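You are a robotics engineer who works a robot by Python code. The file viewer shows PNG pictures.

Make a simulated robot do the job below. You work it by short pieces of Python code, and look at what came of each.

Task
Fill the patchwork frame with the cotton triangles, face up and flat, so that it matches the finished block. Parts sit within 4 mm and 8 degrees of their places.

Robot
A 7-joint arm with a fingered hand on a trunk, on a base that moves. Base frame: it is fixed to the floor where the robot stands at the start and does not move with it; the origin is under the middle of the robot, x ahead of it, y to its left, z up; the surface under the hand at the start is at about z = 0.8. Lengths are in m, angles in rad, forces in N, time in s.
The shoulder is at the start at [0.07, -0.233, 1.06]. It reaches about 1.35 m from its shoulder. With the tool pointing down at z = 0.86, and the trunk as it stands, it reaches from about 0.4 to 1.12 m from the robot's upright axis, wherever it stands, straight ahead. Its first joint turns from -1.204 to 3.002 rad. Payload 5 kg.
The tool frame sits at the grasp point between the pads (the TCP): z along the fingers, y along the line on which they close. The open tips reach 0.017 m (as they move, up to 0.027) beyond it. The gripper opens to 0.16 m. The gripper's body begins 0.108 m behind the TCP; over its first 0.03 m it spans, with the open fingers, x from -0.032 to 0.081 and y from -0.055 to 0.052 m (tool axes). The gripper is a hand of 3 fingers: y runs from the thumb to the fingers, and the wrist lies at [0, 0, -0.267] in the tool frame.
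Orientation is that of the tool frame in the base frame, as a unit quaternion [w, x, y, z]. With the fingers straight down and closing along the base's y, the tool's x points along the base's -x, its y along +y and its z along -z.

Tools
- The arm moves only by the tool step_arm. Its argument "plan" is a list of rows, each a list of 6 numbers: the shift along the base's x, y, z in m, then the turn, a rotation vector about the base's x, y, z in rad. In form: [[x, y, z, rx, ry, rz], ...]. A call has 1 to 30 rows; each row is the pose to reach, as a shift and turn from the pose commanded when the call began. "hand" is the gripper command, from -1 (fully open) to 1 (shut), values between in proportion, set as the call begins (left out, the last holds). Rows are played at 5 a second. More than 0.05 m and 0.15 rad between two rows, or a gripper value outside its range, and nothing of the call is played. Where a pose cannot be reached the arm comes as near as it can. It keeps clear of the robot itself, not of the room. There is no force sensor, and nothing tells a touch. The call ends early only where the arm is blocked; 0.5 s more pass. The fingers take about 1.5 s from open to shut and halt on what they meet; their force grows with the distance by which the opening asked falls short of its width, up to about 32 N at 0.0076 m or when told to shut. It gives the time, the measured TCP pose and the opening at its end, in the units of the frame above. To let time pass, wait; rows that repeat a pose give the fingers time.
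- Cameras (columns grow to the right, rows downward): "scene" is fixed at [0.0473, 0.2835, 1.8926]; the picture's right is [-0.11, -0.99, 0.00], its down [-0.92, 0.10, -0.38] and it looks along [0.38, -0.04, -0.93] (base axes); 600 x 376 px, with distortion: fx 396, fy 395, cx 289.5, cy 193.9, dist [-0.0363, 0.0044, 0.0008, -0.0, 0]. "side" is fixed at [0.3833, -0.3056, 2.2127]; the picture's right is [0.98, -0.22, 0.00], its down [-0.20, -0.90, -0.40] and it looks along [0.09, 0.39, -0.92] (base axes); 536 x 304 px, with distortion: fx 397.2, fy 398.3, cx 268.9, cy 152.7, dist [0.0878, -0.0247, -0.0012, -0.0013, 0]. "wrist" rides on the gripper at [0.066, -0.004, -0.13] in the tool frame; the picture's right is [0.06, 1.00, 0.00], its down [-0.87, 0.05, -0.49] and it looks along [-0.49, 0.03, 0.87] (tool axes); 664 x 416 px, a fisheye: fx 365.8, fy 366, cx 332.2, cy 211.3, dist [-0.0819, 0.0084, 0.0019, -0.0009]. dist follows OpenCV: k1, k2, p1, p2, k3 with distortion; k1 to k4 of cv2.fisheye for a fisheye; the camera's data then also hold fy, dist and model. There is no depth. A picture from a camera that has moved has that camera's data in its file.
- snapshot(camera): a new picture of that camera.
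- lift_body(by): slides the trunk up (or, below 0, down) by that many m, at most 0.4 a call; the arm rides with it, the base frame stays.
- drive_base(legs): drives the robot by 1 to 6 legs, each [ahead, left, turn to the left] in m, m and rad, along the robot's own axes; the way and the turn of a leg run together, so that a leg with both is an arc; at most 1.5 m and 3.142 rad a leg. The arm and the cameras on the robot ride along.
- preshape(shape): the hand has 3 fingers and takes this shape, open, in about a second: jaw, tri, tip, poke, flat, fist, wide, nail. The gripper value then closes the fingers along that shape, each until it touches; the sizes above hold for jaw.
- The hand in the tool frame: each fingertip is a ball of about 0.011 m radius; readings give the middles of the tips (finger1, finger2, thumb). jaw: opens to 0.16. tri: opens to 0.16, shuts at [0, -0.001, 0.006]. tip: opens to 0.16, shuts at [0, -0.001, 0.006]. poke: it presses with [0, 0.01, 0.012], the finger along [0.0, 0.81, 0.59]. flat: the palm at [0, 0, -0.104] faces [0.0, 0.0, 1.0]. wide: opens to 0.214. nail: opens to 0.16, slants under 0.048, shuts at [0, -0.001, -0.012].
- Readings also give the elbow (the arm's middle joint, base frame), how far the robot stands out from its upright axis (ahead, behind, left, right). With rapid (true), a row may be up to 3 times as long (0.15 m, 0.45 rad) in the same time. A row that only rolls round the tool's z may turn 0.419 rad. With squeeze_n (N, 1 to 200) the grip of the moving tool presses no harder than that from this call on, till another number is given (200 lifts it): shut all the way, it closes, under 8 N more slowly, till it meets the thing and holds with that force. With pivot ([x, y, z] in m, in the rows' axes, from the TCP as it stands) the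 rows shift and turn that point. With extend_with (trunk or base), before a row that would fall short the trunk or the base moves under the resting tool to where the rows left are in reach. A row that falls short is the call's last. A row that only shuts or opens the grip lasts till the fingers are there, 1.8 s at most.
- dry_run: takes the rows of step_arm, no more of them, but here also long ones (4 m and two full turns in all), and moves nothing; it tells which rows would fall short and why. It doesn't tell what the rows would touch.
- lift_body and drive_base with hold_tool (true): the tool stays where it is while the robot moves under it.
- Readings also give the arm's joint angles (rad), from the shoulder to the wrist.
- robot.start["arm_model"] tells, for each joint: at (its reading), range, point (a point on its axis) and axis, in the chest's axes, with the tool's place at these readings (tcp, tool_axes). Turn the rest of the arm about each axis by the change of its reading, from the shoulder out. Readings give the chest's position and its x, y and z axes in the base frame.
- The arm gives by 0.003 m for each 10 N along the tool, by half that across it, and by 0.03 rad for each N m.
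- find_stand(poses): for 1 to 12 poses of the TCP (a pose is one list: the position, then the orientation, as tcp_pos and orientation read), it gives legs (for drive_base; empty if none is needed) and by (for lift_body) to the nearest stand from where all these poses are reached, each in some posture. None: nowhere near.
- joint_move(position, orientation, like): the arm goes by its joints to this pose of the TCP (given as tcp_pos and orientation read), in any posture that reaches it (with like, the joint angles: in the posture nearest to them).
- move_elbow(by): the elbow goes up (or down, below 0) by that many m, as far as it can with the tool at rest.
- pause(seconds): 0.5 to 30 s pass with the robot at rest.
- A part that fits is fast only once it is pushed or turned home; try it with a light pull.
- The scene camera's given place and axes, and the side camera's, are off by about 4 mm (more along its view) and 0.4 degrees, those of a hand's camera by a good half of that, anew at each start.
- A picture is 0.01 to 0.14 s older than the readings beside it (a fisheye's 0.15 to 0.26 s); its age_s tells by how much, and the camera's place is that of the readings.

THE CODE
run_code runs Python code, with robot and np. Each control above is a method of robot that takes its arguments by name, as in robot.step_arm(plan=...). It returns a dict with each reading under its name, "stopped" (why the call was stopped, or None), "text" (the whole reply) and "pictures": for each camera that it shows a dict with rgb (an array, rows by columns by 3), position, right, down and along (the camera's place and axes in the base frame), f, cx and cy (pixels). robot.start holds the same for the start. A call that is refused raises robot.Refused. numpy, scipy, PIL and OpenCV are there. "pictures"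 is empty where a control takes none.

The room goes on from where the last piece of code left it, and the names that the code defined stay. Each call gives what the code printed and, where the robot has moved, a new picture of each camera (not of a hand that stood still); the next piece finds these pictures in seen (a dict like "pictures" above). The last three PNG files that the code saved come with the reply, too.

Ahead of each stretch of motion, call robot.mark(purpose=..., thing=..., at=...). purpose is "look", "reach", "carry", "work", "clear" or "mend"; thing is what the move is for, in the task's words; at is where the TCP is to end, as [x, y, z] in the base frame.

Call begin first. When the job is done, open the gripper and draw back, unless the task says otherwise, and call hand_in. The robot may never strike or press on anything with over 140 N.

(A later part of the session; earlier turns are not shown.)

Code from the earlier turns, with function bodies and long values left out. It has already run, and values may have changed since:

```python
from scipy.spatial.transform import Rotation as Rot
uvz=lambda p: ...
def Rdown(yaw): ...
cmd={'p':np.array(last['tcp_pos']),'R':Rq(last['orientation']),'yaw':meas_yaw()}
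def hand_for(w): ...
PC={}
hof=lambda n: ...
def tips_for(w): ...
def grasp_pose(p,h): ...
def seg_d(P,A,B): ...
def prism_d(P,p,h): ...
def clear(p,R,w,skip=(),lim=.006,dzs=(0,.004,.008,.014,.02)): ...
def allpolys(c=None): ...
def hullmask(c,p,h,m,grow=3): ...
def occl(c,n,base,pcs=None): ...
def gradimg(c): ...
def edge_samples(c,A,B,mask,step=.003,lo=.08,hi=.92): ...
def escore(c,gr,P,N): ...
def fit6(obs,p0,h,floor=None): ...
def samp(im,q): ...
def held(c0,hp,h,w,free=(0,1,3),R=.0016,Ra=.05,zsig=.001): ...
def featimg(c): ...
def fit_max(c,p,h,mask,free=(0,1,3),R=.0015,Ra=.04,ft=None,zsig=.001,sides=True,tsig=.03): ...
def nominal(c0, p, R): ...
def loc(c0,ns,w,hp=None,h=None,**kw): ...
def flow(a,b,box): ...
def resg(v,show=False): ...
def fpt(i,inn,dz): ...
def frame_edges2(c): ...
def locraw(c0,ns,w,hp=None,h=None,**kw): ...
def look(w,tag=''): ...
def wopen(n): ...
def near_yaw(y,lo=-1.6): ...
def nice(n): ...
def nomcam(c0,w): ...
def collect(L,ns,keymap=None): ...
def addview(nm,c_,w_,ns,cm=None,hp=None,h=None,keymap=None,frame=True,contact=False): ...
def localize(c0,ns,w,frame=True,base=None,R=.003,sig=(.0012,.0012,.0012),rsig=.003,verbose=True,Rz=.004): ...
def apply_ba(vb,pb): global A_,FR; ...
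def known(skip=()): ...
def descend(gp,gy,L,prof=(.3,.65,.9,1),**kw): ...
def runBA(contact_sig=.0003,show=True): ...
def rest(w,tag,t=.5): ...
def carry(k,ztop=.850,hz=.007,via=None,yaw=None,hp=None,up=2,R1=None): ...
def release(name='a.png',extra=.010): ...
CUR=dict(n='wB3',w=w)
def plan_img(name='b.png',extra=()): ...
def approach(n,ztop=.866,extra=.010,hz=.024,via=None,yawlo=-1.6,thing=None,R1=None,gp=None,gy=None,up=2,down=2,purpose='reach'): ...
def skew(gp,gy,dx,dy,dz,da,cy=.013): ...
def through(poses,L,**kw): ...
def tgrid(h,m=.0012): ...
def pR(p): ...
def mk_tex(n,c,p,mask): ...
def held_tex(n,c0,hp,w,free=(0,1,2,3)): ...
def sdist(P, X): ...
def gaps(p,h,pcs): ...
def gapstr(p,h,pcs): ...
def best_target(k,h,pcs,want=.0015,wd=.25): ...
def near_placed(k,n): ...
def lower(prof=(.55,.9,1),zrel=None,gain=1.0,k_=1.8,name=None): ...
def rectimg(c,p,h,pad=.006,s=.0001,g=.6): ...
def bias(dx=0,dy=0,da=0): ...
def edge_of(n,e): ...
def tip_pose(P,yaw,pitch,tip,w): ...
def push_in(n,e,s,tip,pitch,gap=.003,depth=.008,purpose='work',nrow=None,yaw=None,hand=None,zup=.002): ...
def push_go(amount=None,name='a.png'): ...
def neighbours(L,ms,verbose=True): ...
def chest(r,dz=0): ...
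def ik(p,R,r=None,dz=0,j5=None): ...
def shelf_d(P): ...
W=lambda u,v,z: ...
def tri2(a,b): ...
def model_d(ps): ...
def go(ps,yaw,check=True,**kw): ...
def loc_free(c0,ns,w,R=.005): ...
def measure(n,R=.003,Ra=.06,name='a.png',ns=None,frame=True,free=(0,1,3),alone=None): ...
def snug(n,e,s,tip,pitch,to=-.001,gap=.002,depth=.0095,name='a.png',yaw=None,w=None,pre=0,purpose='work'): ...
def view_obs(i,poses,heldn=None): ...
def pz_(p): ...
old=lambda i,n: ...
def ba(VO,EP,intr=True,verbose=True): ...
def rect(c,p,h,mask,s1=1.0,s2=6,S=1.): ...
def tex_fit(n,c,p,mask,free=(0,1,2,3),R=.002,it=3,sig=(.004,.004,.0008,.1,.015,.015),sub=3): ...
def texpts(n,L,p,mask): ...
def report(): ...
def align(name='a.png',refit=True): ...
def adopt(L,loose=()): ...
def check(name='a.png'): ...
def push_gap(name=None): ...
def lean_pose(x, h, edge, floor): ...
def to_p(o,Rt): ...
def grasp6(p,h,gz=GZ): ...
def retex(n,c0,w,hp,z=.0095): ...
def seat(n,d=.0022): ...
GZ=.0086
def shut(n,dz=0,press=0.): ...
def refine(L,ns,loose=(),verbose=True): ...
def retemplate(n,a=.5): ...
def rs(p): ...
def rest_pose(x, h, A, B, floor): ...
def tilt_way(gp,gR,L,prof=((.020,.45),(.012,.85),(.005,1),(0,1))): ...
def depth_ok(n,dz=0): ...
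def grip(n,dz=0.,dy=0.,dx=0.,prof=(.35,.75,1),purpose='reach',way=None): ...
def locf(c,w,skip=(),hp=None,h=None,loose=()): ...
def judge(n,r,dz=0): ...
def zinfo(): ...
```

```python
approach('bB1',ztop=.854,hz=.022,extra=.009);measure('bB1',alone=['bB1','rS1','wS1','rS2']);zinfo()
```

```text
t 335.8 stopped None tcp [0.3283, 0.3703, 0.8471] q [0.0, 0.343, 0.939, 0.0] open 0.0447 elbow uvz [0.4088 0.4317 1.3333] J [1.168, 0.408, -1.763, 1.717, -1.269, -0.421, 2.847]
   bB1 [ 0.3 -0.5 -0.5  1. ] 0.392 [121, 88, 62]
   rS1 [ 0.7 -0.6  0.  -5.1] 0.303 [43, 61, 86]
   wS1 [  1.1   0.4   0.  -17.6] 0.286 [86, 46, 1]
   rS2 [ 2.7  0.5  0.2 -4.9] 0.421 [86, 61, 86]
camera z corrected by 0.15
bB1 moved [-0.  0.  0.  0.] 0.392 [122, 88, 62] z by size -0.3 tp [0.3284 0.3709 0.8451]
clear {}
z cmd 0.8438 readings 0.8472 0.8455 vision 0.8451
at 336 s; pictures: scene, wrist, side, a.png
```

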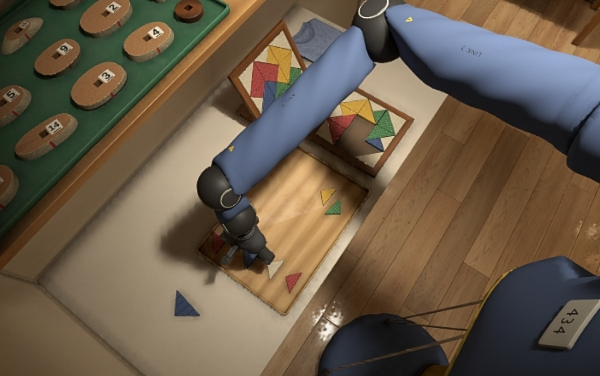

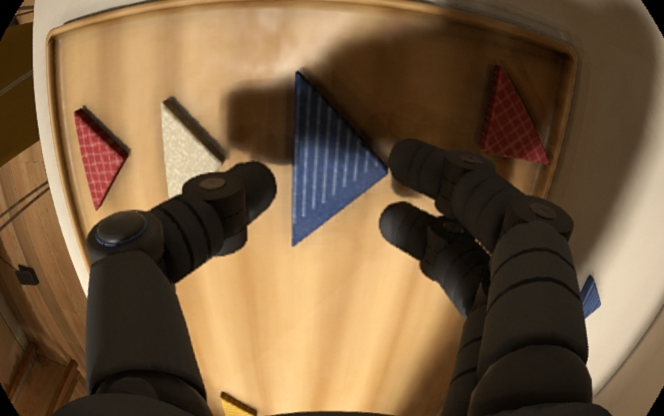

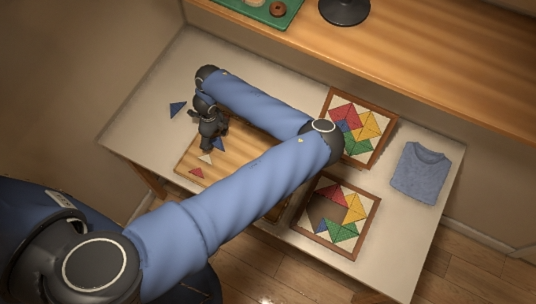

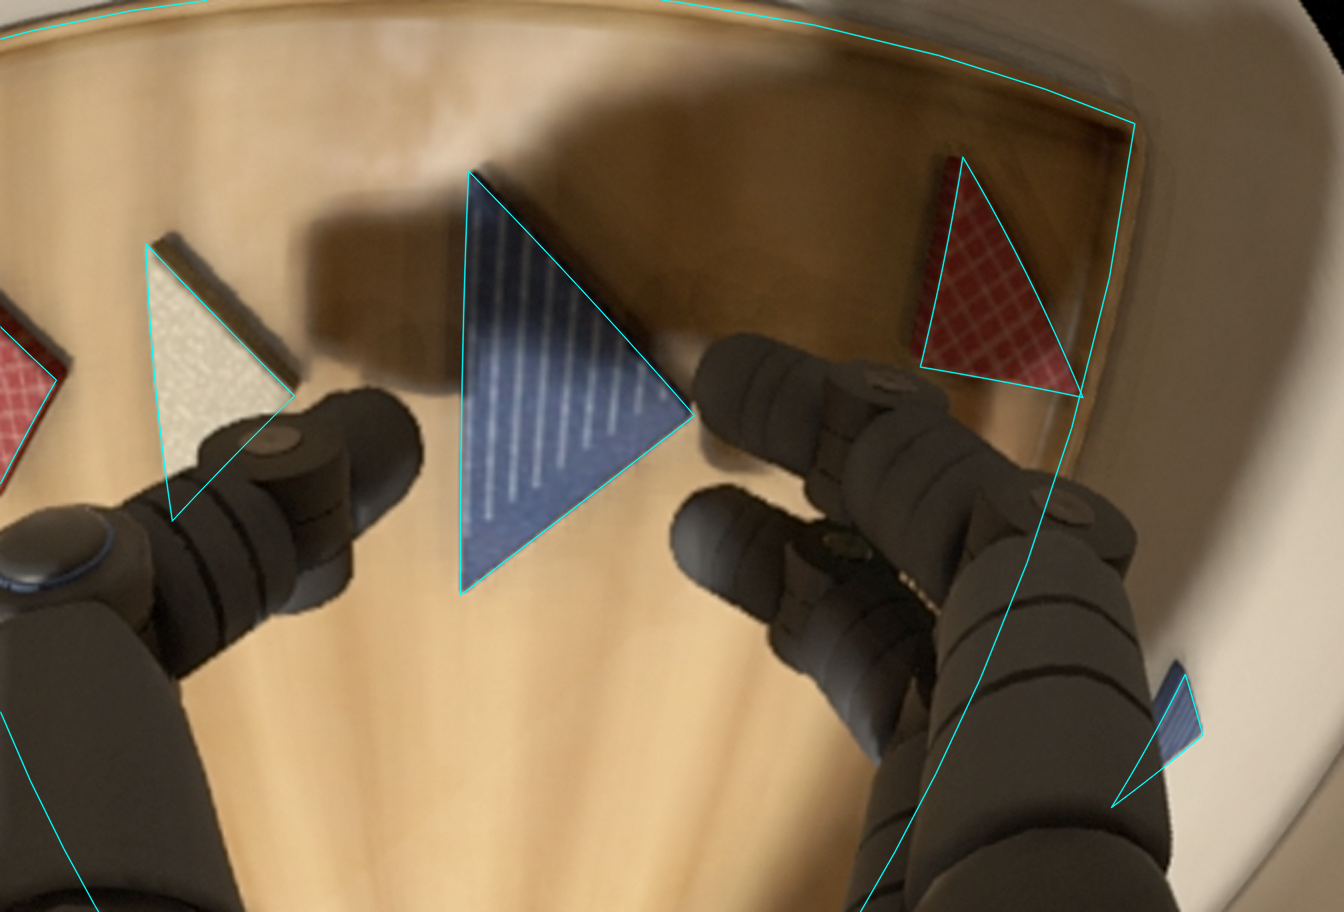

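```python
grip('bB1',dz=-.0004)
CUR['want']=.0014
if CUR['ok']: carry('bBa',ztop=.851,yaw=np.radians(-86),hz=.008)
```

```text
t 337.5 stopped None tcp [0.3283, 0.3706, 0.8258] q [0.0, 0.342, 0.94, 0.002] open 0.0447 elbow uvz [0.4045 0.4276 1.3259] J [1.15, 0.403, -1.782, 1.682, -1.232, -0.433, 2.813]
before closing [  0.5 -18.6   9.2  -0.3] (0.96, 16498)
t 339.0 stopped None tcp [0.329, 0.3694, 0.8241] q [0.0, 0.342, 0.94, 0.002] open 0.0326 elbow uvz [0.4045 0.4259 1.3278] J [1.148, 0.403, -1.782, 1.682, -1.23, -0.431, 2.812]
[[0.0156, 0.0269, 0.0063], [-0.015, 0.026, 0.0057], [0.0005, -0.0297, 0.0049]]
opening 0.033 in hand [  0.7 -19.9  10.   -2.8  -2.2   0.1] (0.96, 15813)
grip ok True
t 342.9 stopped None tcp [0.6234, -0.006, 0.8435] q [0.0, 0.677, 0.736, 0.0] open 0.0326 elbow uvz [0.7292 0.1481 1.4322] J [1.059, 1.21, -1.733, 1.887, -1.0, -0.363, 2.944]
held tex [  0.7 -19.8   9.8  -2.6   7.6  -1.9] 0.94 15768 edges [  1.  -20.    9.6  -1.6] 0.328 open 0.0326
refined [ 0.2  0.4 -0.1 -5.1  0.4  0.3] rBb:[ 0.  -0.1],0 yBa:[0.1 0.1],0 wN:[ 0.1 -0.2],0 bSo:[0.1 0. ],-2 wNR:[-0.  -0.1],1 ySo:[ 0.  -0.1],-4 wF:[ 0.1 -0.2],2 wFR:[ 0. -0.],2 rBa:[ 0.1 -0.1],-1
aim off nominal uv [-0.5  1.1] -6 {'rim': [2.0, 3.1], 'gBb': [3.5, 3.5], 'wN': [3.0, 3.0], 'bSo': [1.3, 1.4], 'wNL': [1.3, 1.4]}
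err xy [ 0.41 -0.85] yaw 10.5 tp [ 0.6218 -0.0062  0.841 ] gaps now {'rim': [2.5, 3.1], 'gBb': [3.0, 3.0], 'wN': [2.0, 2.0], 'bSo': [0.1, 0.5], 'wNL': [1.2, 1.4]}
at 343 s; pictures: scene, wrist, side, a.png
```

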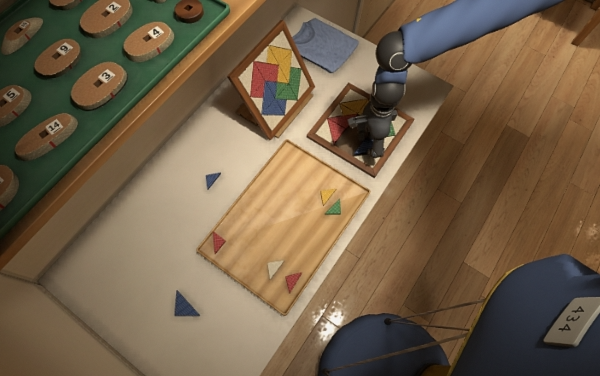

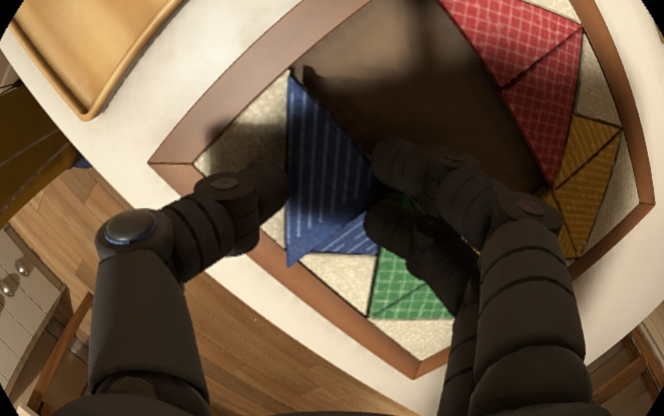

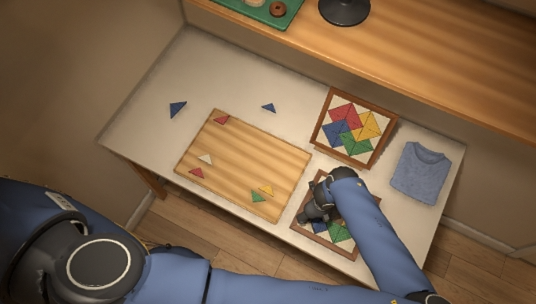

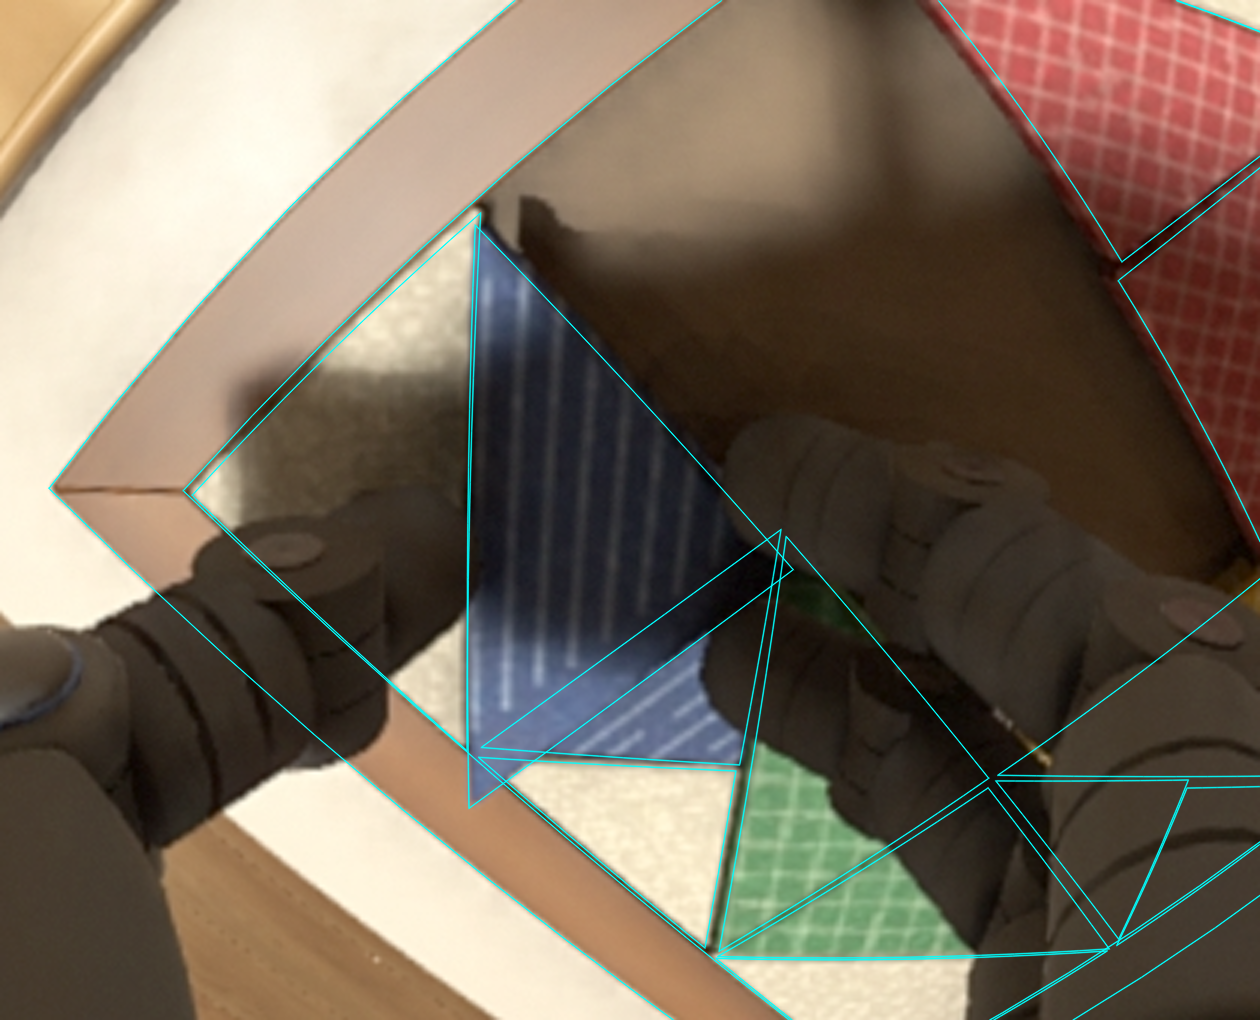

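```python
bias(.4,.5);lower(gain=.9)
if CUR['mingap']>.0007 and CUR['worst']<.0015: release()
```

```text
t 344.2 stopped None tcp [0.6212, -0.0055, 0.8377] q [0.001, 0.682, 0.732, -0.002] open 0.0326 elbow uvz [0.7318 0.1505 1.4277] J [1.052, 1.203, -1.731, 1.878, -0.993, -0.363, 2.953]
held tex [  0.6 -19.7   9.6  -3.2  15.4  14.3] 0.93 15770 edges [  1.2 -20.2   9.6  -2.2] 0.299 open 0.0326
refined [ 0.3  0.4  0.1 -4.4  1.2 -0.3] rBb:[ 0.  -0.1],0 yBa:[0.1 0.1],0 wN:[ 0.  -0.2],0 bSo:[-0. -0.],1 wNR:[-0.1 -0.1],3 ySo:[-0.  -0.1],-5 wF:[ 0.1 -0.2],0 wFR:[-0. -0.],1 rBa:[ 0.1 -0.1],-1
aim off nominal uv [-0.5  1.1] -6 {'rim': [2.0, 3.1], 'gBb': [3.5, 3.5], 'wN': [2.9, 2.9], 'bSo': [1.3, 1.4], 'wNL': [1.3, 1.4]}
err xy [-0.2  -0.27] yaw -3.7 tp [ 0.6216 -0.0054  0.8352] gaps now {'rim': [2.2, 3.3], 'gBb': [3.3, 3.3], 'wN': [3.1, 3.1], 'bSo': [1.3, 1.4], 'wNL': [1.4, 1.8]}
worst corner mm 0.48 min gap 1.34
t 345.6 stopped None tcp [0.6212, -0.0056, 0.8377] q [0.001, 0.682, 0.732, -0.002] open 0.0415 elbow uvz [0.7318 0.1505 1.4277] J [1.051, 1.203, -1.731, 1.878, -0.991, -0.363, 2.951]
refined [ 0.3  0.3  0.1 -3.5  1.2 -0.2] rBb:[ 0.  -0.1],0 yBa:[0.2 0.1],1 gBb:[-0.2 -0.1],2 wN:[ 0.1 -0.2],0 bSo:[ 0.1 -0. ],-1 wNR:[ 0.  -0.1],2 ySo:[ 0.1 -0.1],0 wF:[ 0.1 -0.2],1 wFR:[0. 0.],1 rBa:[ 0.1 -0.1],-1
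tex 0.94 edges-tex [0.  0.5 5.3] 0.32 corner heights [0.1 0.3 0.5] 0.94 FLAT
placed bBa err uv [-0.6  0.5] -1.8 slide in tool axes [-0.45 -0.82] 8.1 gaps {'rim': [1.7, 2.7], 'gBb': [3.8, 3.8], 'wN': [2.7, 2.7], 'bSo': [1.4, 1.7], 'wNL': [0.7, 1.0]}
at 346 s; pictures: scene, wrist, side, a.png
```

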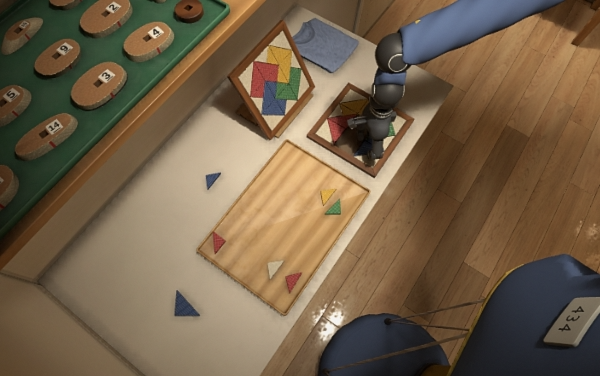

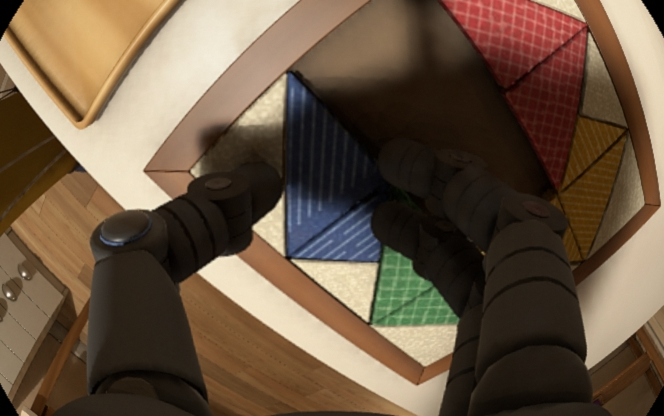

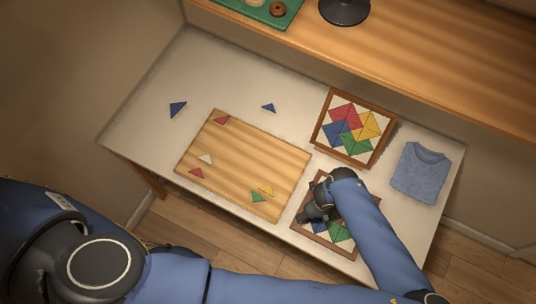

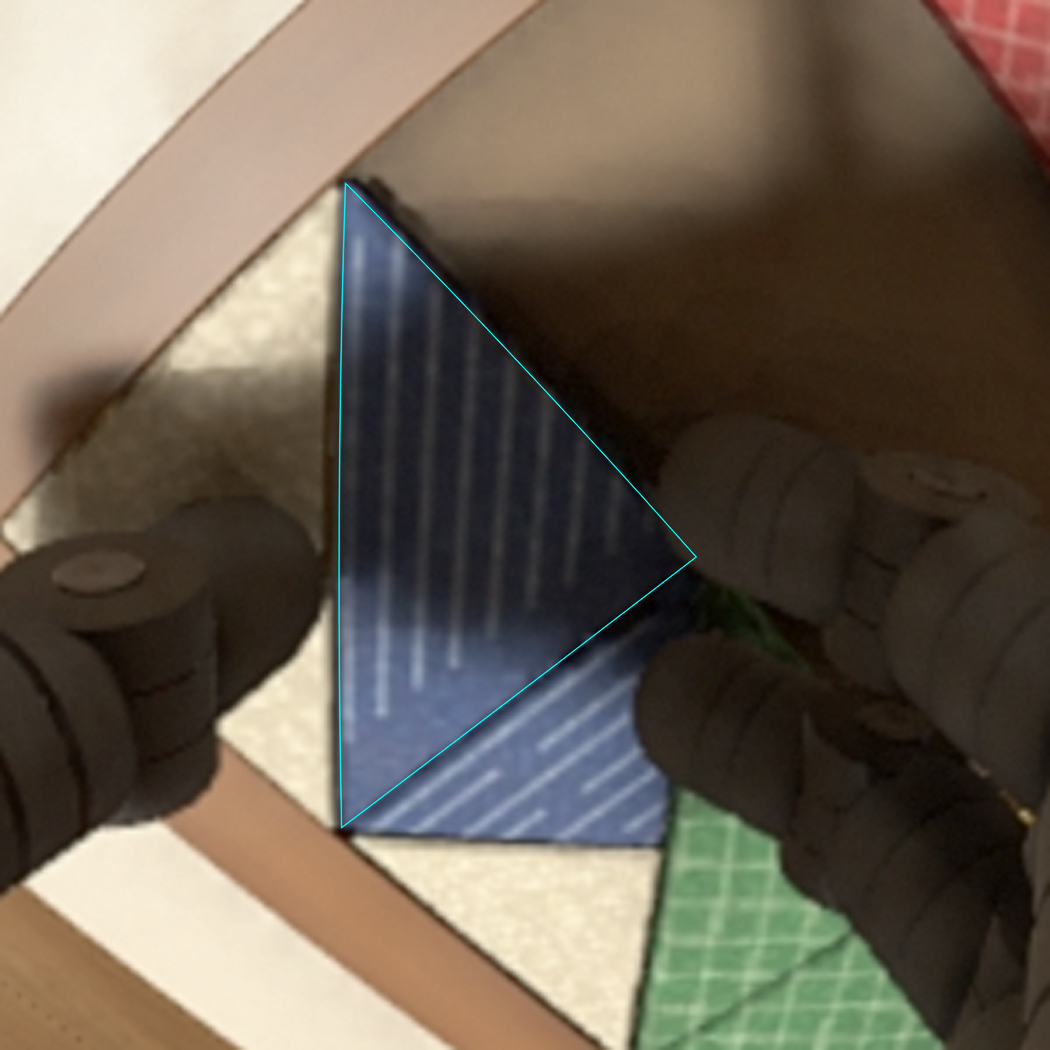

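```python
approach('wS1',ztop=.854,hz=.022,extra=.008);measure('wS1',alone=['wS1','rS2']);zinfo()
```

```text
t 349.4 stopped None tcp [0.2814, 0.312, 0.8466] q [-0.001, 0.352, 0.936, -0.001] open 0.03 elbow uvz [0.4176 0.4227 1.3279] J [1.157, 0.424, -1.822, 1.864, -1.271, -0.482, 3.002]
   wS1 [-2.5 -0.2 -0.2 -5.4] 0.265 [80, 61, 41]
   rS2 [-1.5 -2.1 -1.8  5.7] 0.334 [86, 42, 3]
camera z corrected by 0.16
wS1 moved [ 0. -0.  0.  0.] 0.265 [80, 61, 41] z by size -0.2 tp [0.279  0.3123 0.8452]
clear {(2, 'rS2'): 0.9}
z cmd 0.8438 readings 0.8468 0.8457 vision 0.8452
at 350 s; pictures: scene, wrist, side, a.png
```

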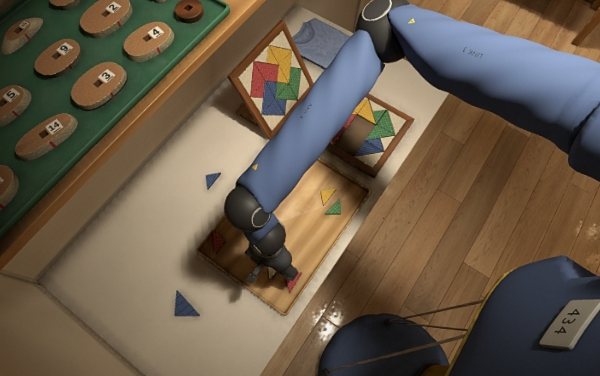

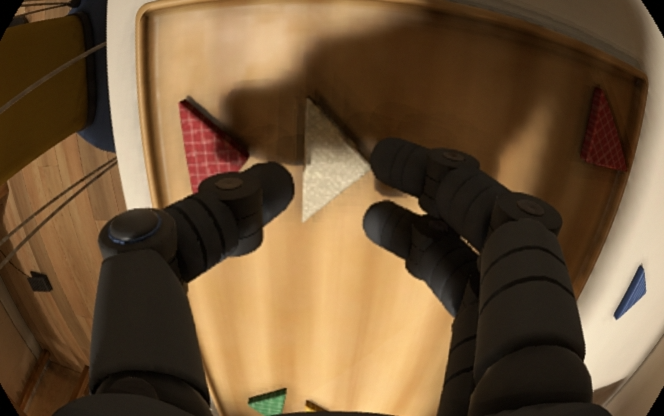

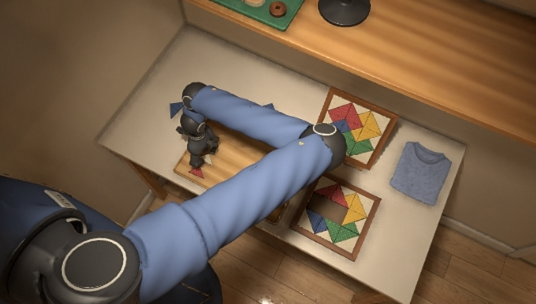

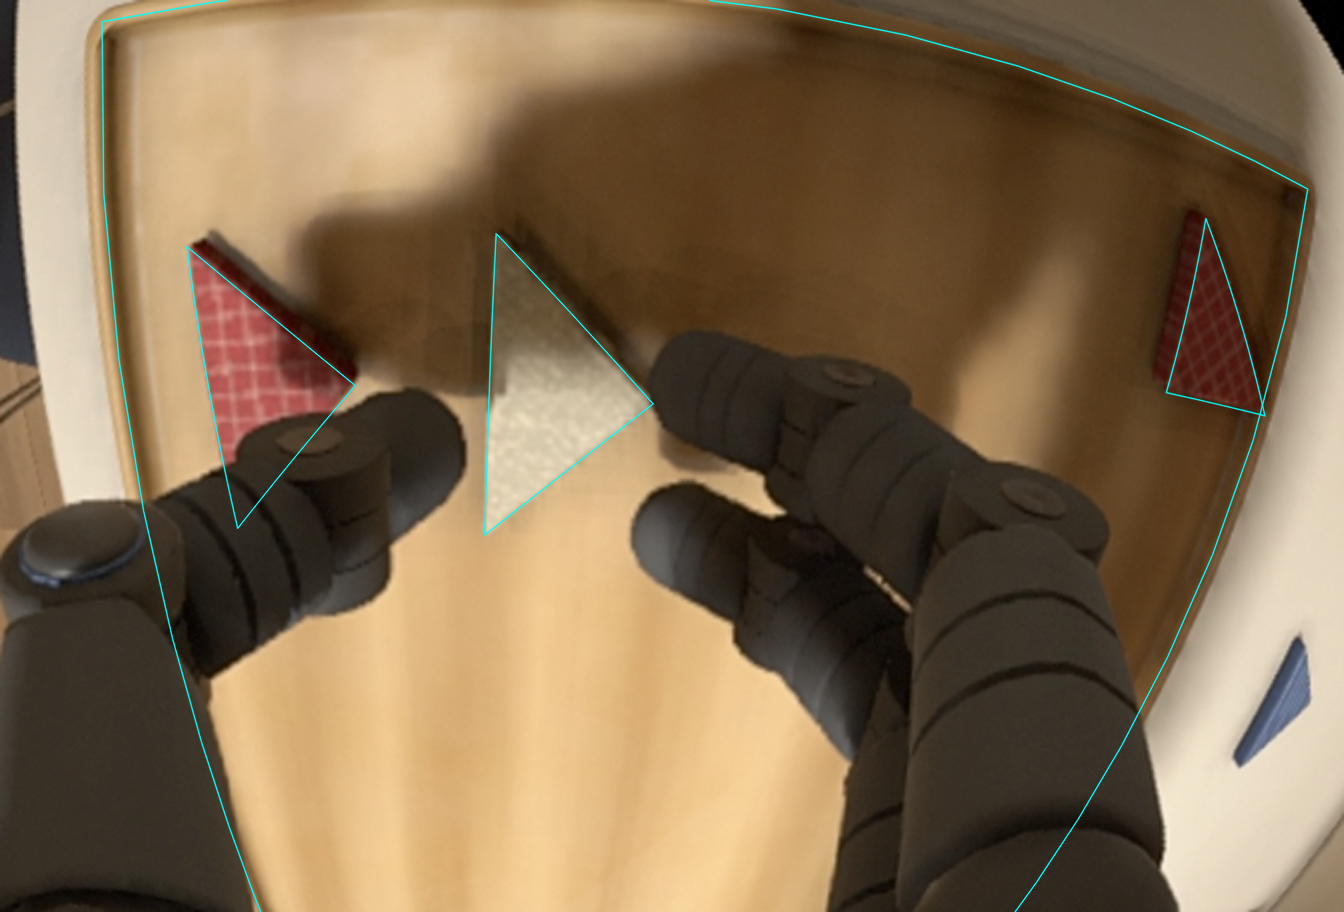

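```python
grip('wS1',dz=-.0004,dy=.0012)
CUR['want']=.0014
if CUR['ok']: carry('wL',ztop=.851,yaw=np.radians(229),hz=.008)
```

```text
t 350.9 stopped None tcp [0.2808, 0.3118, 0.8241] q [0.0, 0.352, 0.936, -0.001] open 0.03 elbow uvz [0.4094 0.4201 1.3184] J [1.141, 0.415, -1.84, 1.831, -1.237, -0.492, 2.974]
before closing [ -0.4 -12.7   9.9  -5.3] (0.74, 7529)
t 353.0 stopped None tcp [0.2807, 0.3119, 0.824] q [-0.001, 0.352, 0.936, -0.001] open 0.0167 elbow uvz [0.4094 0.4201 1.3184] J [1.141, 0.415, -1.84, 1.831, -1.236, -0.494, 2.974]
[[0.0147, 0.0179, 0.0062], [-0.0148, 0.0183, 0.0072], [0.0, -0.0229, 0.0048]]
opening 0.0174 in hand [  0.1 -12.8   9.9 -13.9   2.4  -4.1] (0.69, 6636)
grip ok True
t 359.9 stopped None tcp [0.6302, 0.06, 0.8429] q [0.003, 0.907, 0.422, 0.001] open 0.0161 elbow uvz [0.6915 0.2459 1.4759] J [1.395, 1.049, -2.143, 1.834, -0.885, -0.267, -2.426]
held tex [ -0.2 -12.6  11.1 -17.8   1.4   8. ] 0.6 6402 edges [  0.7 -12.6   9.6 -12.4] 0.351 open 0.0161
refined [ 0.4  0.7 -0.  -3.3  2.8 -3.3] rBb:[-0.1 -0.2],2 yBa:[0.1 0.1],1 yBb:[0. 0.],2 bBa:[-0.1  0. ],4 gSo:[0. 0.],2 ySo:[-0.1 -0.1],0 wF:[-0.1 -0.2],2 wR:[0.1 0.1],-2 wFR:[ 0. -0.],3 rBa:[-0.2 -0.2],2
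aim off nominal uv [0. 0.] 0 {'rim': [1.2, 1.2], 'bBa': [2.1, 2.1], 'wFL': [3.4, 3.4], 'wNL': [3.5, 3.5]}
err xy [-0.64 -0.93] yaw -5.3 tp [0.6295 0.0595 0.8411] gaps now {'rim': [1.1, 1.5], 'bBa': [1.0, 1.0], 'wNL': [2.4, 2.4]}
at 360 s; pictures: scene, wrist, side, a.png
```

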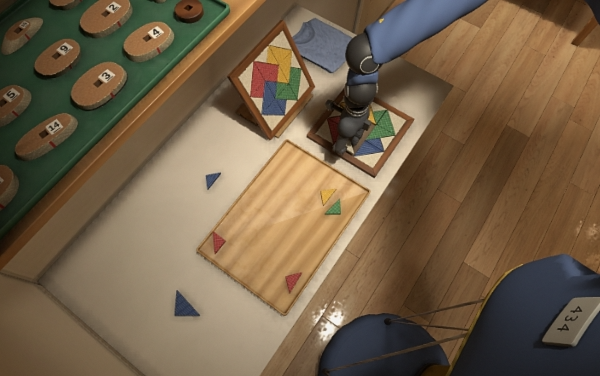

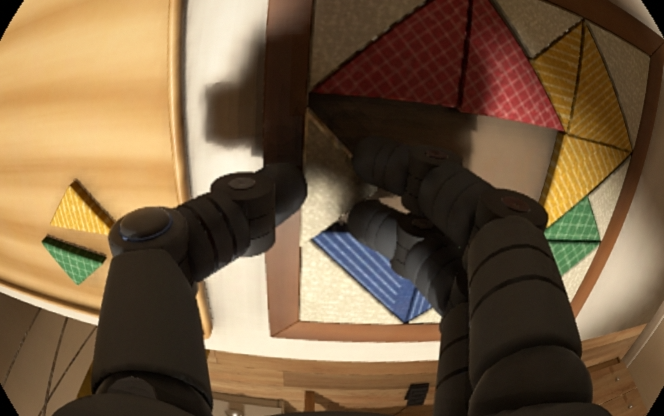

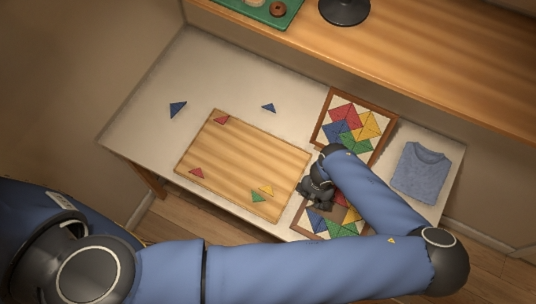

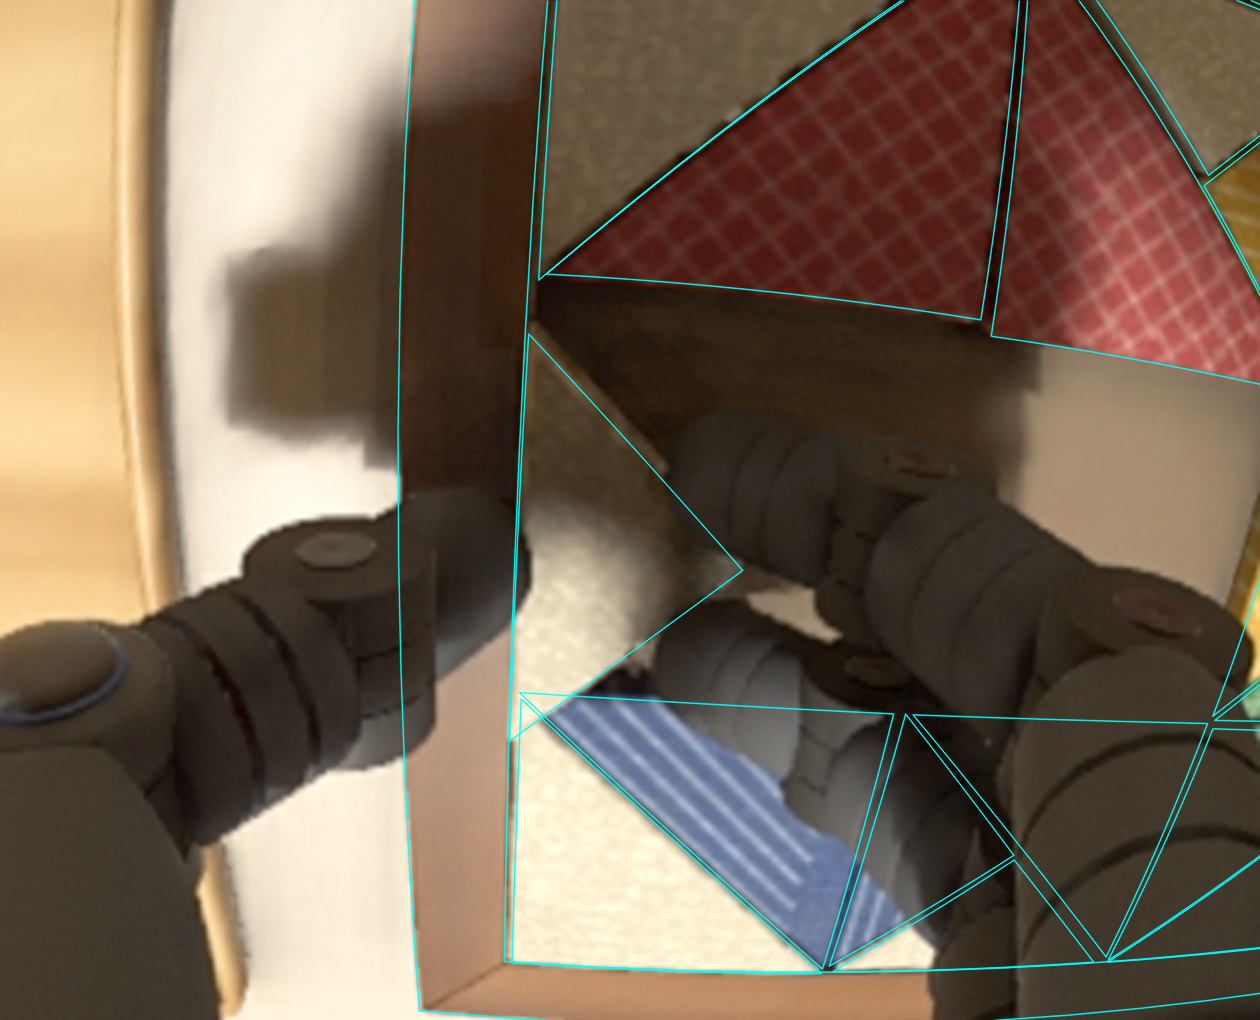

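```python
bias(1.1,.5);lower(gain=.9)
if CUR['mingap']>.0007 and CUR['worst']<.002: release()
```

```text
t 361.2 stopped None tcp [0.6325, 0.061, 0.8367] q [0.001, 0.904, 0.427, 0.0] open 0.0161 elbow uvz [0.6865 0.2463 1.4751] J [1.388, 1.042, -2.143, 1.82, -0.876, -0.264, -2.442]
held tex [ -0.1 -12.6  10.9 -19.8   8.6   5.2] 0.62 6395 edges [  0.8 -12.8   9.6  -5.4] 0.362 open 0.0161
refined [ 0.5  0.9 -0.  -3.9  3.3 -3.3] rBb:[-0.1 -0.2],1 yBa:[0.1 0.1],-1 yBb:[0.1 0.1],2 bBa:[-0.2  0. ],2 gSo:[0.  0.1],3 ySo:[-0.  -0.1],2 wF:[-0.  -0.1],3 wR:[0. 0.],-1 wFR:[ 0. -0.],1 rBa:[-0.2 -0.2],2
aim off nominal uv [0. 0.] 0 {'rim': [1.2, 1.2], 'bBa': [2.1, 2.1], 'wFL': [3.4, 3.4], 'wNL': [3.5, 3.5]}
err xy [ 0.28 -0.06] yaw 1.4 tp [0.6315 0.0609 0.8353] gaps now {'rim': [1.9, 2.0], 'bBa': [3.2, 3.3], 'wFL': [2.2, 2.2], 'rBa': [3.3, 3.3]}
worst corner mm 0.32 min gap 1.87
t 362.7 stopped None tcp [0.6325, 0.061, 0.8367] q [0.001, 0.904, 0.427, 0.0] open 0.0254 elbow uvz [0.6865 0.2463 1.4751] J [1.388, 1.042, -2.143, 1.82, -0.876, -0.264, -2.442]
refined [ 0.4  0.7 -0.  -3.1  2.5 -2.6] rBb:[-0.1 -0.2],1 yBa:[0.1 0. ],-1 yBb:[0.1 0. ],2 bBa:[-0.1 -0.1],4 gSo:[0.  0.1],3 ySo:[-0.  -0.1],0 wF:[-0.1 -0.2],2 wR:[0.  0.1],-2 wFR:[ 0. -0.],0 rBa:[-0.2 -0.2],2
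tex 0.65 edges-tex [ 1.3  0.1 -6.6] 0.34 corner heights [0.4 0.7 0.2] 0.65 FLAT
placed wL err uv [0.4 2.8] -4.2 slide in tool axes [ 1.57 -0.27] -5.6 gaps {'rim': [1.5, 1.7], 'wFL': [0.6, 0.6], 'rBa': [2.1, 2.1]}
at 363 s; pictures: scene, wrist, side, a.png
```

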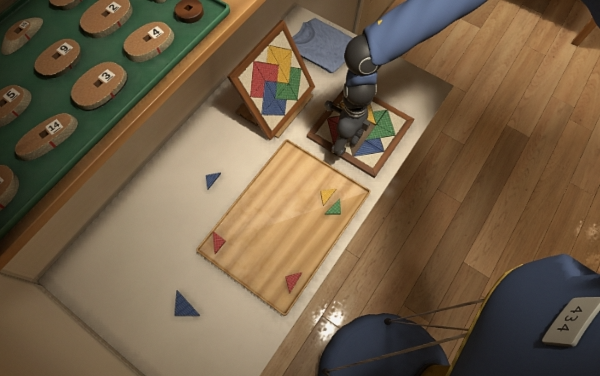

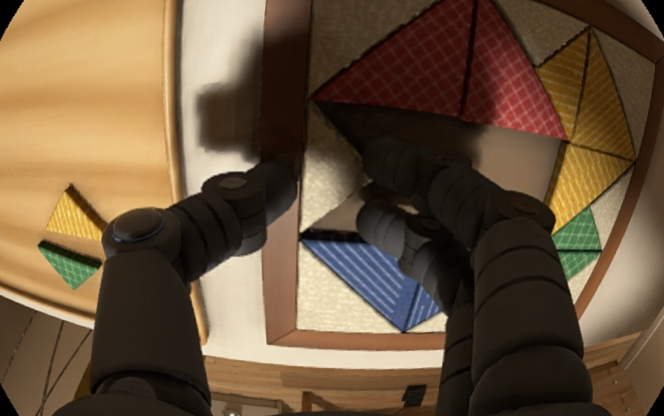

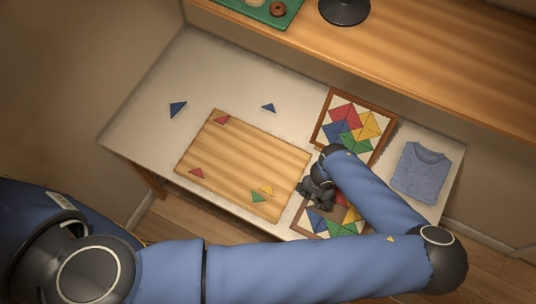

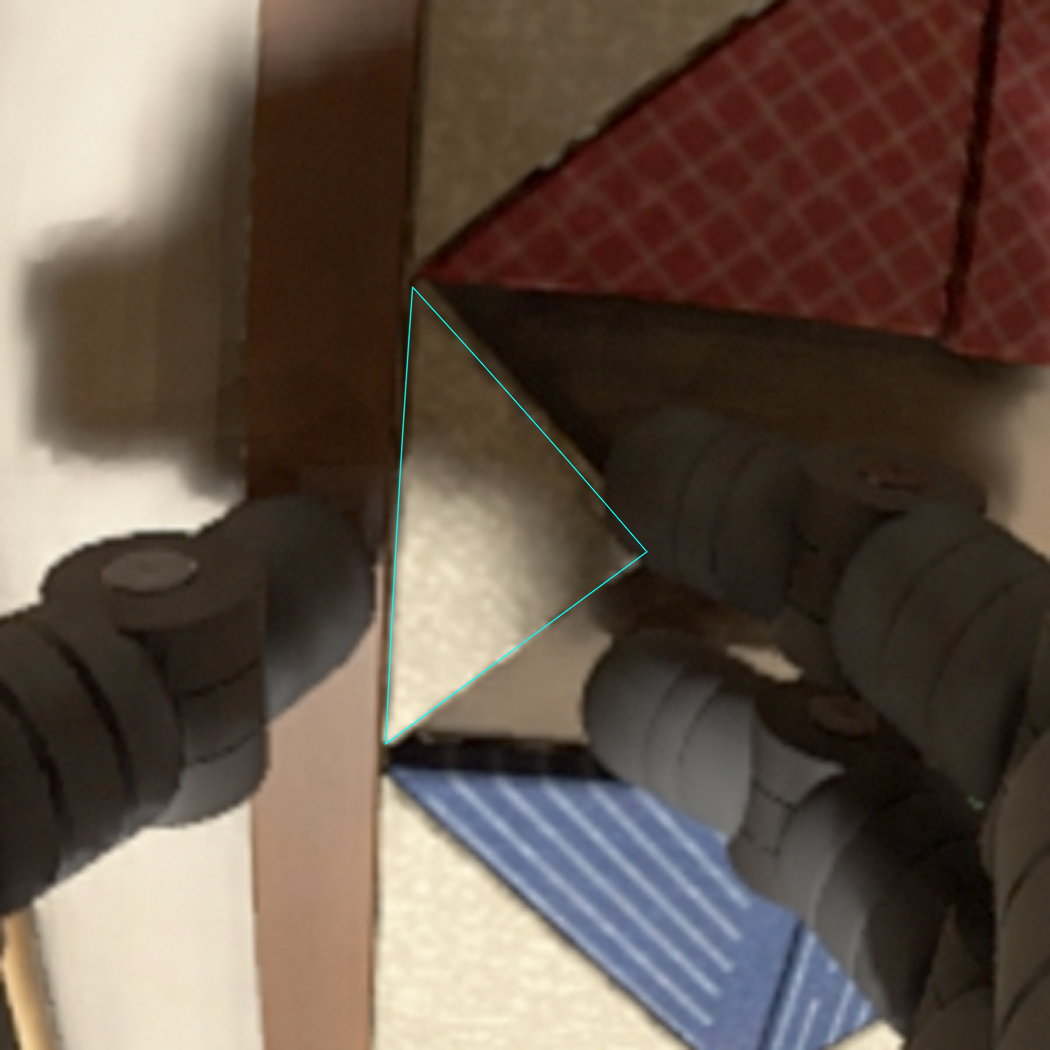

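```python
def nudge(n,e,s,i,pitch,move,gap=.002,depth=.0095,roll=0.,name='a.png',run=True,yaw=None,w=None,pre=1):
    # one fingertip i pushes edge e; move = wanted xy shift of the piece
    A,t,no=edge_of(n,e);kw={}
    if w is not None: CUR['w']=w;kw['hand']=hand_for(w)
    w=CUR['w'];y=cmd['yaw'] if yaw is None else yaw;rr=.0108 if i==2 else .0102;zc=.8342-(.005 if i==2 else .0065)-depth;P=np.r_[A+t*s+no*(rr+gap),zc];L=CUR['Lr'];dp=cmd['p']-L['tp']
    T=np.array(tips_for(w))[i]
    def pose(P,f): R=tip_pose(P,y,pitch*f,'fingers',w)[1]*Rot.from_rotvec([0,roll*f,0]);return P-R.apply(T),R
    p1,R1=pose(P,1);move=np.array(move,float);u=move/np.linalg.norm(move);v=np.r_[u*(gap/(-u@no))+move,0]
    print('tips z',np.round((p1+R1.apply(tips_for(w)))[:,2],4),'clear',clear(p1,R1,w,lim=.004,dzs=(0,.004)),'end',clear(p1+v,R1,w,lim=.004,dzs=(0,)),'travel',np.round(uvz(v)[:2]*1e3,1))
    if not run: return
    CUR['push']=dict(n=n,e=e,tip='thumb' if i==2 else 'fingers',rr=rr);robot.mark(purpose='work',thing=nice(n),at=(p1+v).tolist())
    p0=cmd['p'].copy();y0=cmd['yaw'];hi=pose(P+[0,0,depth+.002],0)[0]+dp;ps=[];N=int(max(pre,np.ceil(abs(y-y0)/.14),np.ceil(np.linalg.norm(hi-p0)/.025)))
    for j in range(1,N+1):
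        s_=j/N;ps.append((np.r_[(p0+(hi-p0)*s_)[:2],max(hi[2],p0[2]+(hi[2]-p0[2])*s_)],Rdown(y0+(y-y0)*s_)))
    pm,Rm=pose(P+np.r_[no*.001,depth*.4],.6);ps+=[(pm+dp,Rm),(p1+dp,R1),(p1+dp+v*.6,R1),(p1+dp+v,R1)]
    go(ps,y,**kw);PC[n]['p'][:2]+=move*.8;CUR['pic']=rest(w,'pushed');push_gap(name)
Uv=np.array(W(1,0,0))[:2]-np.array(W(0,0,0))[:2];Vv=np.array(W(0,1,0))[:2]-np.array(W(0,0,0))[:2];print(Uv,Vv)
for e in 'LR': print(e,np.round(uvz(np.r_[edge_of('wS1',e)[2],0]),2))
e='L' if edge_of('wS1','L')[2]@Vv>0 else 'R'
nudge('wS1',e,.014,0,.14,-Vv*.0019-Uv*.0004,run=False)
```

```text
[ 0.75699506 -0.6534206 ] [0.6534206  0.75699506]
L [0.71 0.7  0.  ]
R [ 0.7  -0.71  0.  ]
tips z [0.8182 0.8182 0.8265] clear {(0, 'wS1'): 2.5, (1, 'wS1'): -1.6} end {(0, 'wS1'): -0.9, (1, 'wS1'): 0.6} travel [-0.9 -4.2]
at 363 s; pictures: none, as the robot has not moved
```

```python
y=cmd['yaw']+np.radians(24);mv=-Vv*.0019-Uv*.0008
nudge('wS1','L',.0145,0,.14,mv,run=False,yaw=y)
import io,contextlib
b=io.StringIO()
with contextlib.redirect_stdout(b): nudge('wS1','L',.0145,0,.14,mv,run=False,yaw=y)
if "(1, 'wS1'): -" not in b.getvalue() and "(2," not in b.getvalue().split('clear')[1].replace("(2, 'wS1')",''): nudge('wS1','L',.0145,0,.14,mv,yaw=y,pre=3)
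```

```text
tips z [0.8182 0.8182 0.8265] clear {(0, 'wS1'): 2.5, (2, 'wS1'): 1.6} end {(0, 'wS1'): -1.1, (2, 'wS1'): 2.2} travel [-1.6 -3.9]
tips z [0.8182 0.8182 0.8265] clear {(0, 'wS1'): 2.5, (2, 'wS1'): 1.6} end {(0, 'wS1'): -1.1, (2, 'wS1'): 2.2} travel [-1.6 -3.9]
t 364.4 stopped None tcp [0.6309, 0.0556, 0.8295] q [-0.056, 0.794, 0.604, -0.044] open 0.0257 elbow uvz [0.6963 0.2377 1.4752] J [1.391, 1.066, -2.166, 1.759, -0.812, -0.079, -2.939]
refined [-0.   0.7 -0.1 -2.9  0.5  0.6] rBb:[-0.4 -0.3],2 yBa:[-0.3 -0.2],0 yBb:[-0.1 -0.1],0 bBa:[-0.2 -0.2],3 wL:[0.5 0.4],0 wN:[-0.  -0.1],0 bSo:[-0.1 -0.1],2 ySo:[-0.4 -0.3],-1 wF:[-0.4 -0.4],2 wFR:[-0.3 -0.2],2 rBa:[-0.4 -0.5],1
cc 0.62 tip gap -6.42 tip z [0.8176 0.8188] edge out of place 1.27 {'rim': [1.0, 1.2], 'bBa': [4.1, 4.1], 'wFL': [1.6, 1.6], 'rBa': [2.9, 2.9]}
rBb [ 0.6 -0.1] 1.0; yBa [ 1.  -0.4] 0.5; yBb [-0.5  0.4] 0.3; gBb [0.8 0.9] 0.6; bBa [-0.6  0.4] -0.0; wL [-0.1  1.8] -0.2; wN [-0.8  0.6] 0.1; bSo [-0.3  1.2] -0.9; gSo [-0.5  0.9] 0.9; wNR [0.1 0. ] -0.3; ySo [ 1.  -1.3] 0.7; wF [ 2.4 -0.6] 0.7; wR [ 0.1 -1. ] 0.5; gBa [ 0.9 -0.2] -0.2; wFR [-0.   0.4] 0.4; wFL [ 0.1 -0. ] 0.3; wNL [0.5 0.1] -0.3; rBa [0.4 1.9] 0.1;
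at 365 s; pictures: scene, wrist, side, a.png
```

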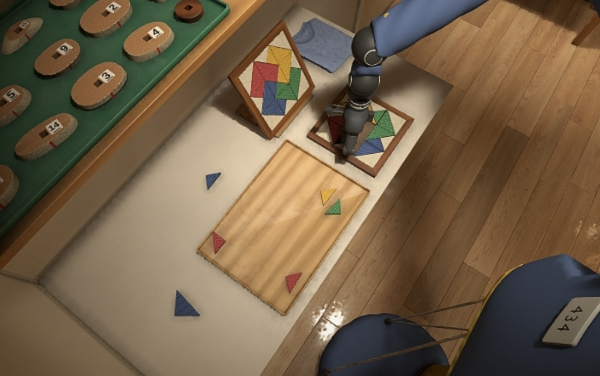

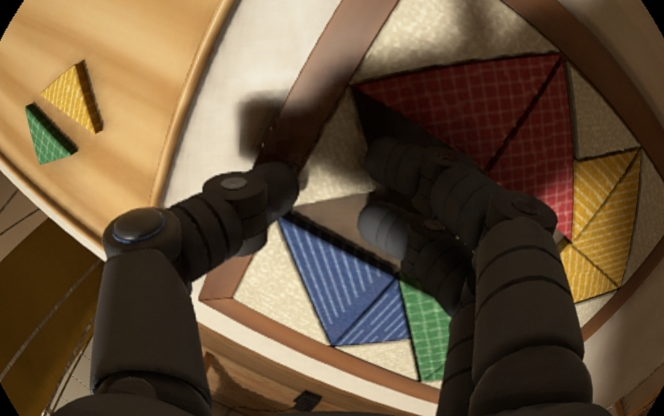

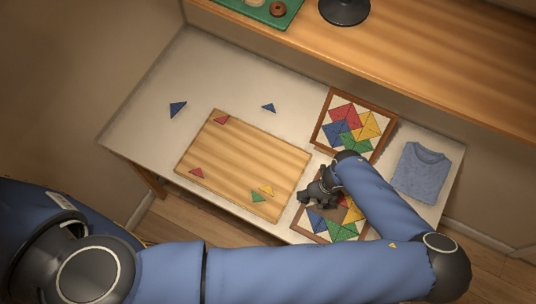

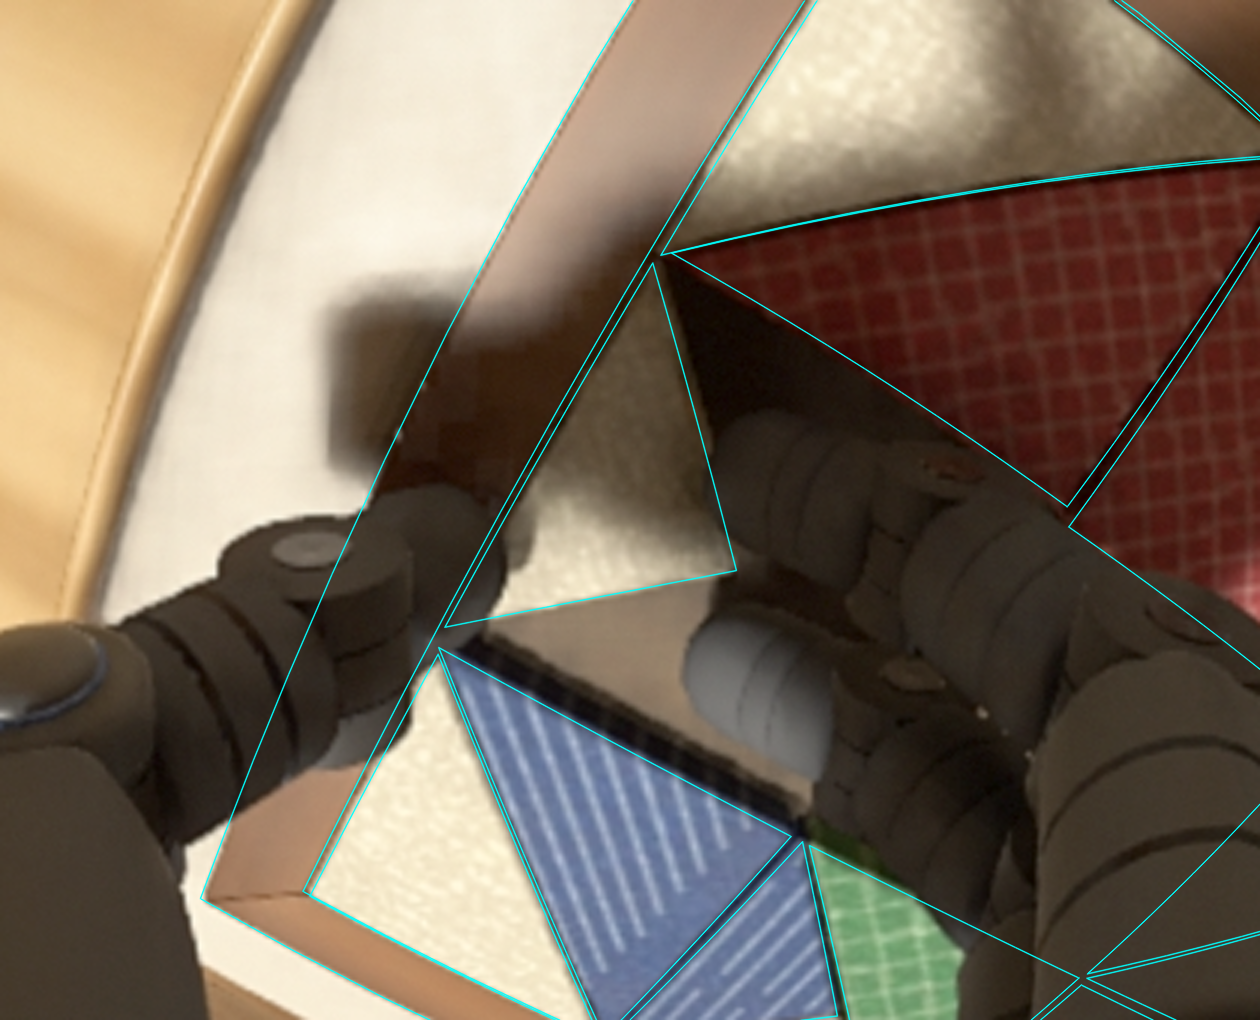

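```python
p=PC['rS1']['p'];gp,gy=grasp_pose(p,hof('rS1'));gp[2]=p[2]+GZ;print(np.degrees(near_yaw(gy,-1.6)),clear(gp,Rdown(gy),.03,skip=('rS1',)))
approach('rS1',ztop=.854,hz=.022,extra=.008);measure('rS1',alone=['rS1']);zinfo()
```

```text
183.00481935659212 {(2, 'rim'): 1.5}
t 368.8 stopped None tcp [0.3643, 0.4621, 0.8466] q [0.002, 1.0, 0.027, -0.004] open 0.031 elbow uvz [0.3442 0.4646 1.379 ] J [1.278, 0.291, -1.862, 1.484, -1.171, -0.244, -1.145]
   rS1 [ 3.4 -0.1 -0.  -1.2] 0.335 [76, 61, 38]
camera z corrected by 0.0
rS1 moved [0. 0. 0. 0.] 0.335 [75, 61, 38] z by size -0.0 tp [0.3654 0.4621 0.845 ]
clear {(2, 'rim'): -0.3}
z cmd 0.8438 readings 0.8468 0.8454 vision 0.845
at 369 s; pictures: scene, wrist, side, a.png
```

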